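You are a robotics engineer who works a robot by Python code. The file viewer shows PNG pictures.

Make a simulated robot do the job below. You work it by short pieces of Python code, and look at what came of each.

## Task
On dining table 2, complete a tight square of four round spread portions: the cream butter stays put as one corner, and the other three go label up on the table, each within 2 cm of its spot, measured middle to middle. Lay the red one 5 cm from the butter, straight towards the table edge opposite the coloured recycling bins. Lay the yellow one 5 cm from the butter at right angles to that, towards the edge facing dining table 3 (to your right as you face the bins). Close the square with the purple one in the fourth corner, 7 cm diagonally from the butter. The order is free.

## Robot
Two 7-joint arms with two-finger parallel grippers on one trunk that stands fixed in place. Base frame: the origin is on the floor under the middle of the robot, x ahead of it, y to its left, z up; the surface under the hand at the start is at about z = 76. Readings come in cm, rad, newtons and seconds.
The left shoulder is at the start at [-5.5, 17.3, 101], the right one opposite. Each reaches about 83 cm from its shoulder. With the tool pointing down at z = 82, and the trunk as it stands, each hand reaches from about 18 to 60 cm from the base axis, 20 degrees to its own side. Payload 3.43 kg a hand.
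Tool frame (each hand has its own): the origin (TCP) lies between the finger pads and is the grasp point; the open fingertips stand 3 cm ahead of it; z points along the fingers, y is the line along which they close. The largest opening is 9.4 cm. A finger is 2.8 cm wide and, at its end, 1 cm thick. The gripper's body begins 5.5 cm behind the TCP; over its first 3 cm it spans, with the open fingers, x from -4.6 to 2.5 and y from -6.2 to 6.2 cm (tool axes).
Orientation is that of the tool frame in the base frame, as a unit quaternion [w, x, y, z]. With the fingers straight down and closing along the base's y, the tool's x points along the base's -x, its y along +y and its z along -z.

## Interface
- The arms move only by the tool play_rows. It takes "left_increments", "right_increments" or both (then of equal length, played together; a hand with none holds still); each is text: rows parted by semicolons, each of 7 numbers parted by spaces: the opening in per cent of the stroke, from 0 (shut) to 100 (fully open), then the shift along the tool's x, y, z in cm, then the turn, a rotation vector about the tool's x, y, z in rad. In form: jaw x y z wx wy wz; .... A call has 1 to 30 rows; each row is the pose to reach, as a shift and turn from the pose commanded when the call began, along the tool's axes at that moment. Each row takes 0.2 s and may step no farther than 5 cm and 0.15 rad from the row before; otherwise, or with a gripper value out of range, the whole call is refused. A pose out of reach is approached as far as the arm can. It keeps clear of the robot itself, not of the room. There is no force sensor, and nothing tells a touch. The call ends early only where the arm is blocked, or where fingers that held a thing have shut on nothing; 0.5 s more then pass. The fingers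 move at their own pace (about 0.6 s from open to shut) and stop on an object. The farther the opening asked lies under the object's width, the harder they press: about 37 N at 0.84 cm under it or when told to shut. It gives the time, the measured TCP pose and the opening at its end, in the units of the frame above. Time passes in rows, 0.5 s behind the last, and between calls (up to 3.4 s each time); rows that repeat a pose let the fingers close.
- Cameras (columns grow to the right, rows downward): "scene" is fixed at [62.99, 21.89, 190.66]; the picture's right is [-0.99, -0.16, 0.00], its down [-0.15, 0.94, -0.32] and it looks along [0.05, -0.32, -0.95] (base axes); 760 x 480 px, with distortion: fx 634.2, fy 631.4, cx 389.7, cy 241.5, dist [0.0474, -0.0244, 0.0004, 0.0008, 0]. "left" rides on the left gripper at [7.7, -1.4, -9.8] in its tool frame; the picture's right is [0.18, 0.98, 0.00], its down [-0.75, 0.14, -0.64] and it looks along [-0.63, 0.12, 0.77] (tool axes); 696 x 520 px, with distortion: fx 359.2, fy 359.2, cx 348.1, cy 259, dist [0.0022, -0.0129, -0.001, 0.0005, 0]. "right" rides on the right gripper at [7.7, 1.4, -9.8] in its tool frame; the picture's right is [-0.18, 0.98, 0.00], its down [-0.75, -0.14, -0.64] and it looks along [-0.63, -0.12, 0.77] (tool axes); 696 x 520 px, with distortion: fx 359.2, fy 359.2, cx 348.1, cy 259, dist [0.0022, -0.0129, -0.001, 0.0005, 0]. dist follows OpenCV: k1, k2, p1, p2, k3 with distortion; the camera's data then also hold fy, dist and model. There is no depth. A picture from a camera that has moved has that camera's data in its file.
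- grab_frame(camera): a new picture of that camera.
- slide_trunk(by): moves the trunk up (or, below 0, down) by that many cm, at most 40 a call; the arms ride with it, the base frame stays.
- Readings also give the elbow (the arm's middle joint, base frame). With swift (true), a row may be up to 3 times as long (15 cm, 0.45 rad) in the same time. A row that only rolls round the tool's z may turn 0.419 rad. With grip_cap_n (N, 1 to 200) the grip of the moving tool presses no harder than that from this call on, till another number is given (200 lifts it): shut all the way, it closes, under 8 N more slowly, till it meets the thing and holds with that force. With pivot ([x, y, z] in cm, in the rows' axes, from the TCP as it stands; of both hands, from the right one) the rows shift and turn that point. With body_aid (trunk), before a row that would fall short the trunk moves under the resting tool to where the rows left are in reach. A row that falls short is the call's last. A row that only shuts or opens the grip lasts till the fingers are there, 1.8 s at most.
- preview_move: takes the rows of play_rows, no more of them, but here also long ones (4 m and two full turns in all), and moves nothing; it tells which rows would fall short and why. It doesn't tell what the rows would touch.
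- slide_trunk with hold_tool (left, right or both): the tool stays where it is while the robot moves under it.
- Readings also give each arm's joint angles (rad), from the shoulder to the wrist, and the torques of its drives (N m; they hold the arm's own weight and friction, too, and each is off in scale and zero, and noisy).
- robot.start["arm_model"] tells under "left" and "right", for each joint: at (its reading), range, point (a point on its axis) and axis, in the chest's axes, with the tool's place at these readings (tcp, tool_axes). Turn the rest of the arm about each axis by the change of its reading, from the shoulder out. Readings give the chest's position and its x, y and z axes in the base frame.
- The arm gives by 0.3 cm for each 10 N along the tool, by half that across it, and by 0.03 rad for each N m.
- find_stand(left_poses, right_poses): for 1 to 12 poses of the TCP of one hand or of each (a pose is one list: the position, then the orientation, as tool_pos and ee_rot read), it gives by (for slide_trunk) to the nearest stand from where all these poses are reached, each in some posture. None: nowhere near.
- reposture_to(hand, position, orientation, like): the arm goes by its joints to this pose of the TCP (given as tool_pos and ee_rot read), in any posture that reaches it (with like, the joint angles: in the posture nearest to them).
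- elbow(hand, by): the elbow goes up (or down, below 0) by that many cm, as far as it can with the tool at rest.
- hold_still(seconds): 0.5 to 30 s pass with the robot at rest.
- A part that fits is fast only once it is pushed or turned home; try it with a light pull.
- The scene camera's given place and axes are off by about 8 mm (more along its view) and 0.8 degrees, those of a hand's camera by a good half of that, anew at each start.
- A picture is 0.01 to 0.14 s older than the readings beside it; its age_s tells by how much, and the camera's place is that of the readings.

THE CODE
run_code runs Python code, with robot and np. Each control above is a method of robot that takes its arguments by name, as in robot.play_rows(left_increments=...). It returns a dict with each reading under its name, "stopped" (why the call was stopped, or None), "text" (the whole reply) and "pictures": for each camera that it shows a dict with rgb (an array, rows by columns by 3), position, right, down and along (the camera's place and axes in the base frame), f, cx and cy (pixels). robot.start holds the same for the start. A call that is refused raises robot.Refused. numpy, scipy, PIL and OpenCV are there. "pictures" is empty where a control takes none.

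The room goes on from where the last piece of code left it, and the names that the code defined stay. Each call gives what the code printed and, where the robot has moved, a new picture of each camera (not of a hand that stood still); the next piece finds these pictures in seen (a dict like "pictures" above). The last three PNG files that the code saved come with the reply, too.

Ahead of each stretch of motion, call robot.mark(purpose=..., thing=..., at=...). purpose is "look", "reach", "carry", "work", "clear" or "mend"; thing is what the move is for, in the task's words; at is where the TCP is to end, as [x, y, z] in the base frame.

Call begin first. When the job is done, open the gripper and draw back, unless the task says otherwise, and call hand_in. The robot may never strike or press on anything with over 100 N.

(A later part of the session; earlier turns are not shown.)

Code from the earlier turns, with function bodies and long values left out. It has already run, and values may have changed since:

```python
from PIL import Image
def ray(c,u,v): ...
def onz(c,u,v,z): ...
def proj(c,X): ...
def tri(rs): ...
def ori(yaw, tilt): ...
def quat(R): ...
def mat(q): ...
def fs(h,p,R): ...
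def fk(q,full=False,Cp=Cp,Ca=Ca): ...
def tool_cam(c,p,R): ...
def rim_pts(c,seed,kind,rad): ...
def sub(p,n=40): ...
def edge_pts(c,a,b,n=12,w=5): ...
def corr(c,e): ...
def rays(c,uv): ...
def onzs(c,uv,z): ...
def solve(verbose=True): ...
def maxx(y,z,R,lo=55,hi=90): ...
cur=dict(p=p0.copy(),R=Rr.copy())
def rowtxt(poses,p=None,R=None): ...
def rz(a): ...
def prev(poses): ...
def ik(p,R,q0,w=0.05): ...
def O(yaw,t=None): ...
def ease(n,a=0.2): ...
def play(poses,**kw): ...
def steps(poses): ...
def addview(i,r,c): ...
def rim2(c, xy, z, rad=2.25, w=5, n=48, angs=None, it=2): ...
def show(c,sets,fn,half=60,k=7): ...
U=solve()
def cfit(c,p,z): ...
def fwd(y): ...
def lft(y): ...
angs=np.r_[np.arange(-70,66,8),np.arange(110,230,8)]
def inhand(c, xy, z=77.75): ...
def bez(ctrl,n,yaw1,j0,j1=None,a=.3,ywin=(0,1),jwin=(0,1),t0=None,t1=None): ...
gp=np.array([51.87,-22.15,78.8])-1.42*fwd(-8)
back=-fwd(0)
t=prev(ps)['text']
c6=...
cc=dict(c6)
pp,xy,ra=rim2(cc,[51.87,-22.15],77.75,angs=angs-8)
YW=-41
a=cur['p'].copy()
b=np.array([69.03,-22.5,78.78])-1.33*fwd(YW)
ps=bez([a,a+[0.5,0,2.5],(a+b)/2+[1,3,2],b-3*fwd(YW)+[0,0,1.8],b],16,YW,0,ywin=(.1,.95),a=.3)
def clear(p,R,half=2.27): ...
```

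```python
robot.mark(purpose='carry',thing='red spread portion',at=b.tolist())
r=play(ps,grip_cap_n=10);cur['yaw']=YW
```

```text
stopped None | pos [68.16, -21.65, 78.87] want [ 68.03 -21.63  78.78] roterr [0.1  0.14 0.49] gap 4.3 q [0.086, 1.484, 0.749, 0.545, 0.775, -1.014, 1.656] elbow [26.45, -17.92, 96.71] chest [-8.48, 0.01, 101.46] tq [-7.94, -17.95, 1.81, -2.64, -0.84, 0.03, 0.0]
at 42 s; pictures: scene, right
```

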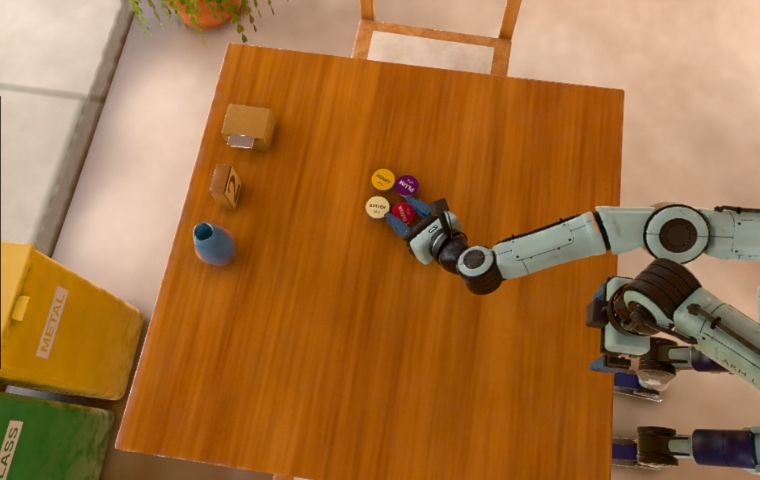

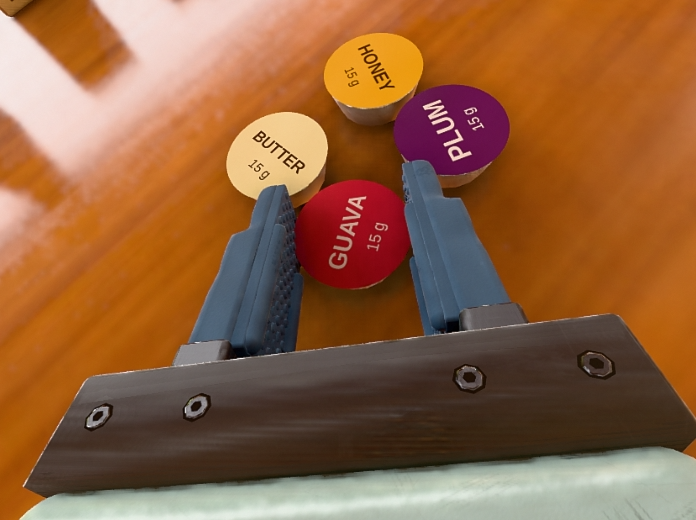

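```python
a=cur['p'].copy();e=np.array([58.5,-23.5,87.5]);back=-fwd(YW)
ps=bez([a,a+2.5*back+[0,0,2.5],a+4.5*back+[0,0,6],e],11,-14,53,100,ywin=(.2,1),jwin=(.25,.9),a=.3)
t=prev(ps)['text'];print(steps(ps),t)
for j,p,R in ps:print(round(j),p,'wrist',p-20.5*R[:,2])
if t=='every row is in reach':
    robot.mark(purpose='clear',thing='red spread portion',at=e.tolist())
    r=play([(53,a,O(YW))])
    if r['right_finger_gap']>4.8: r=play(ps)
    Sc=corr(robot.grab_frame(camera='scene')['pictures']['scene'],U[0]['scene'])
    c7=corr(addview(7,r,robot.grab_frame(camera='right')['pictures']['right']),U[0]['right'])
    want=dict(butter=[0,0],honey=[0,-5],plum=[-5,-5],red=[-5,0])
    for nm,c in(('scene',Sc),('hand',c7)):
        F={n:rim2(c,g,77.75,w=2 if nm=='scene' else 4)[1] for n,g in dict(butter=[74.2,-22.95],honey=[74,-28.85],plum=[69.27,-28.27],red=[69.1,-22.5]).items()}
        for n in F:print(nm,n,F[n],F[n]-F['butter'],'off',round(np.linalg.norm(F[n]-F['butter']-want[n]),2))
    Image.fromarray(Sc['rgb'][150:240,345:445]).resize((900,810),Image.LANCZOS).save('a.png')
```

```text
[1.65 0.1 ] every row is in reach
53 [ 67.76 -21.4   79.14] wrist [54.1  -9.53 88.76]
53 [ 67.25 -20.98  79.88] wrist [53.59 -9.1  89.5 ]
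53 [ 66.45 -20.47  81.03] wrist [52.79 -8.6  90.66]
55 [ 65.48 -20.16  82.33] wrist [51.45 -8.73 91.95]
63 [ 64.38 -20.19  83.56] wrist [49.57 -9.79 93.18]
75 [ 63.2  -20.53  84.65] wrist [ 47.46 -11.59  94.27]
87 [ 61.97 -21.12  85.58] wrist [ 45.41 -13.81  95.2 ]
96 [ 60.73 -21.87  86.36] wrist [ 43.58 -16.1   95.99]
100 [ 59.61 -22.65  86.97] wrist [ 42.15 -17.89  96.6 ]
100 [ 58.87 -23.21  87.33] wrist [ 41.32 -18.79  96.96]
100 [ 58.5 -23.5  87.5] wrist [ 40.94 -19.12  97.12]
stopped None | pos [68.18, -21.64, 78.88] want [ 68.03 -21.63  78.78] roterr [ 0.15  0.16 -0.05] gap 4.99 q [0.075, 1.494, 0.752, 0.517, 0.78, -1.014, 1.648] elbow [26.67, -17.36, 96.7] chest [-8.48, 0.01, 101.46] tq [-8.78, -17.99, 2.18, -2.22, -0.73, -0.09, -0.07]
stopped None | pos [58.53, -23.51, 87.51] want [ 58.5 -23.5  87.5] roterr [-0.16  0.05  0.23] gap 9.41 q [0.567, 0.878, 0.815, 1.684, 0.59, -0.876, 1.871] elbow [19.52, -35.04, 110.96] chest [-8.49, 0.0, 101.46] tq [-4.9, -15.81, 5.83, -1.82, -0.65, -0.25, 0.1]
cam est [array([ 53.32, -23.6 ,  98.8 ]), array([ 53.3 , -23.67,  98.94]), array([ 53.27, -23.66,  98.93])] fk [ 58.61 -23.52  87.63]
scene butter [ 74.2  -22.95] [0. 0.] off 0.0
scene honey [ 74.01 -28.87] [-0.19 -5.92] off 0.94
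scene plum [ 69.26 -28.26] [-4.94 -5.31] off 0.32
scene red [ 69.19 -22.41] [-5.02  0.53] off 0.53
hand butter [ 74.18 -23.05] [0. 0.] off 0.0
hand honey [ 74.   -28.99] [-0.18 -5.93] off 0.95
hand plum [ 69.23 -28.39] [-4.95 -5.34] off 0.34
hand red [ 69.15 -22.49] [-5.03  0.56] off 0.57
at 45 s; pictures: scene, right, a.png
```

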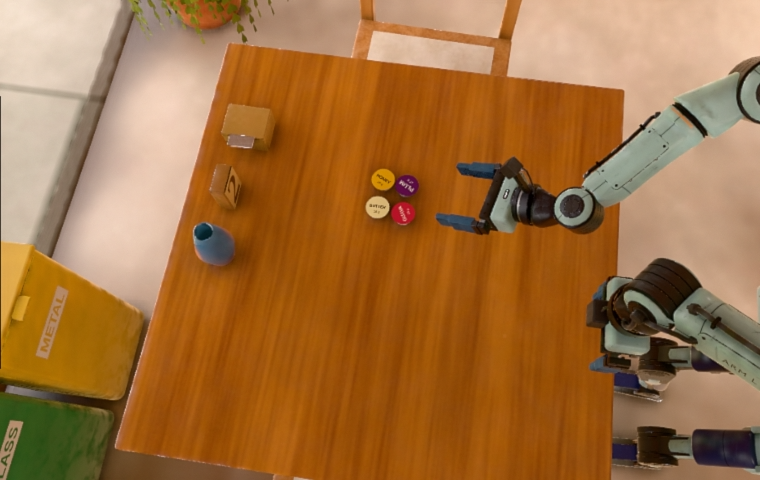

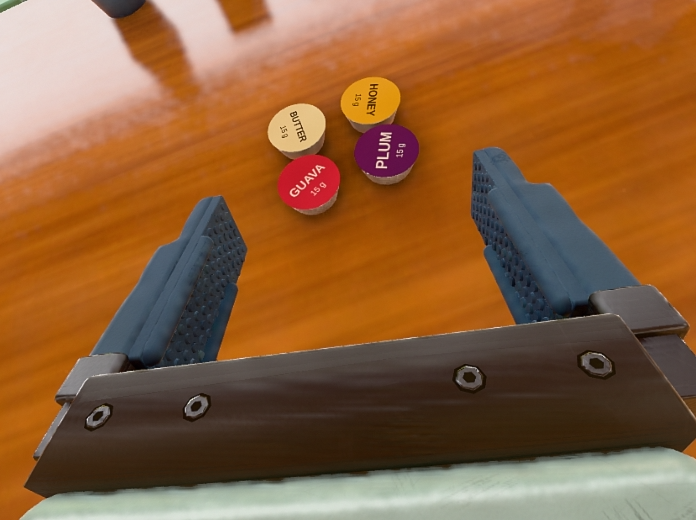

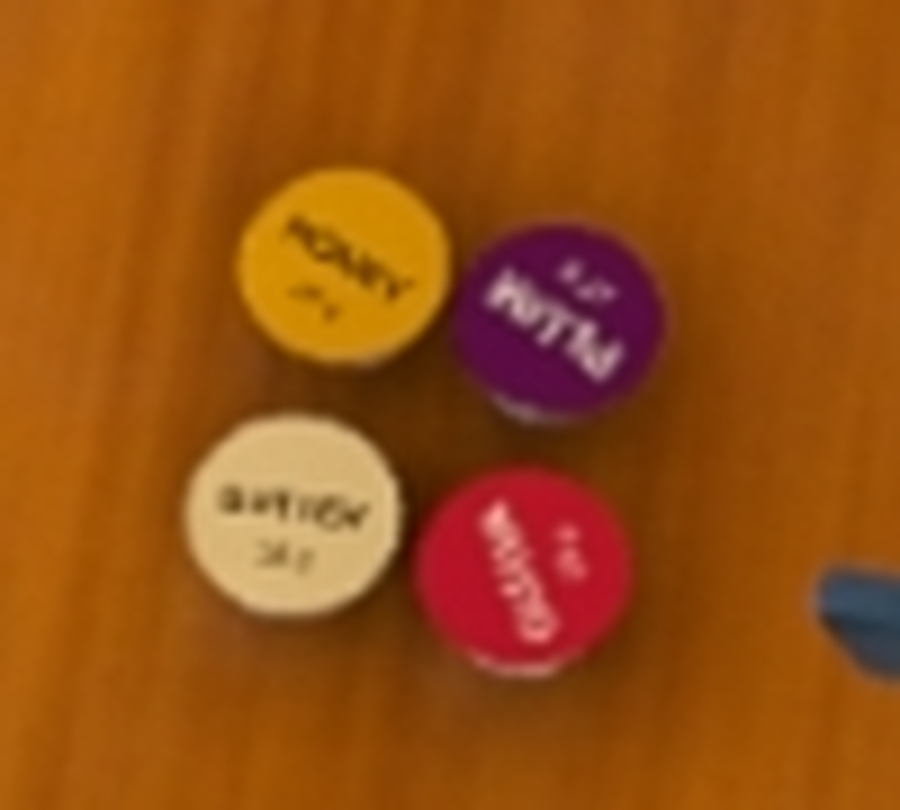

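Request:
hand_in()

```text
Handed in.
```

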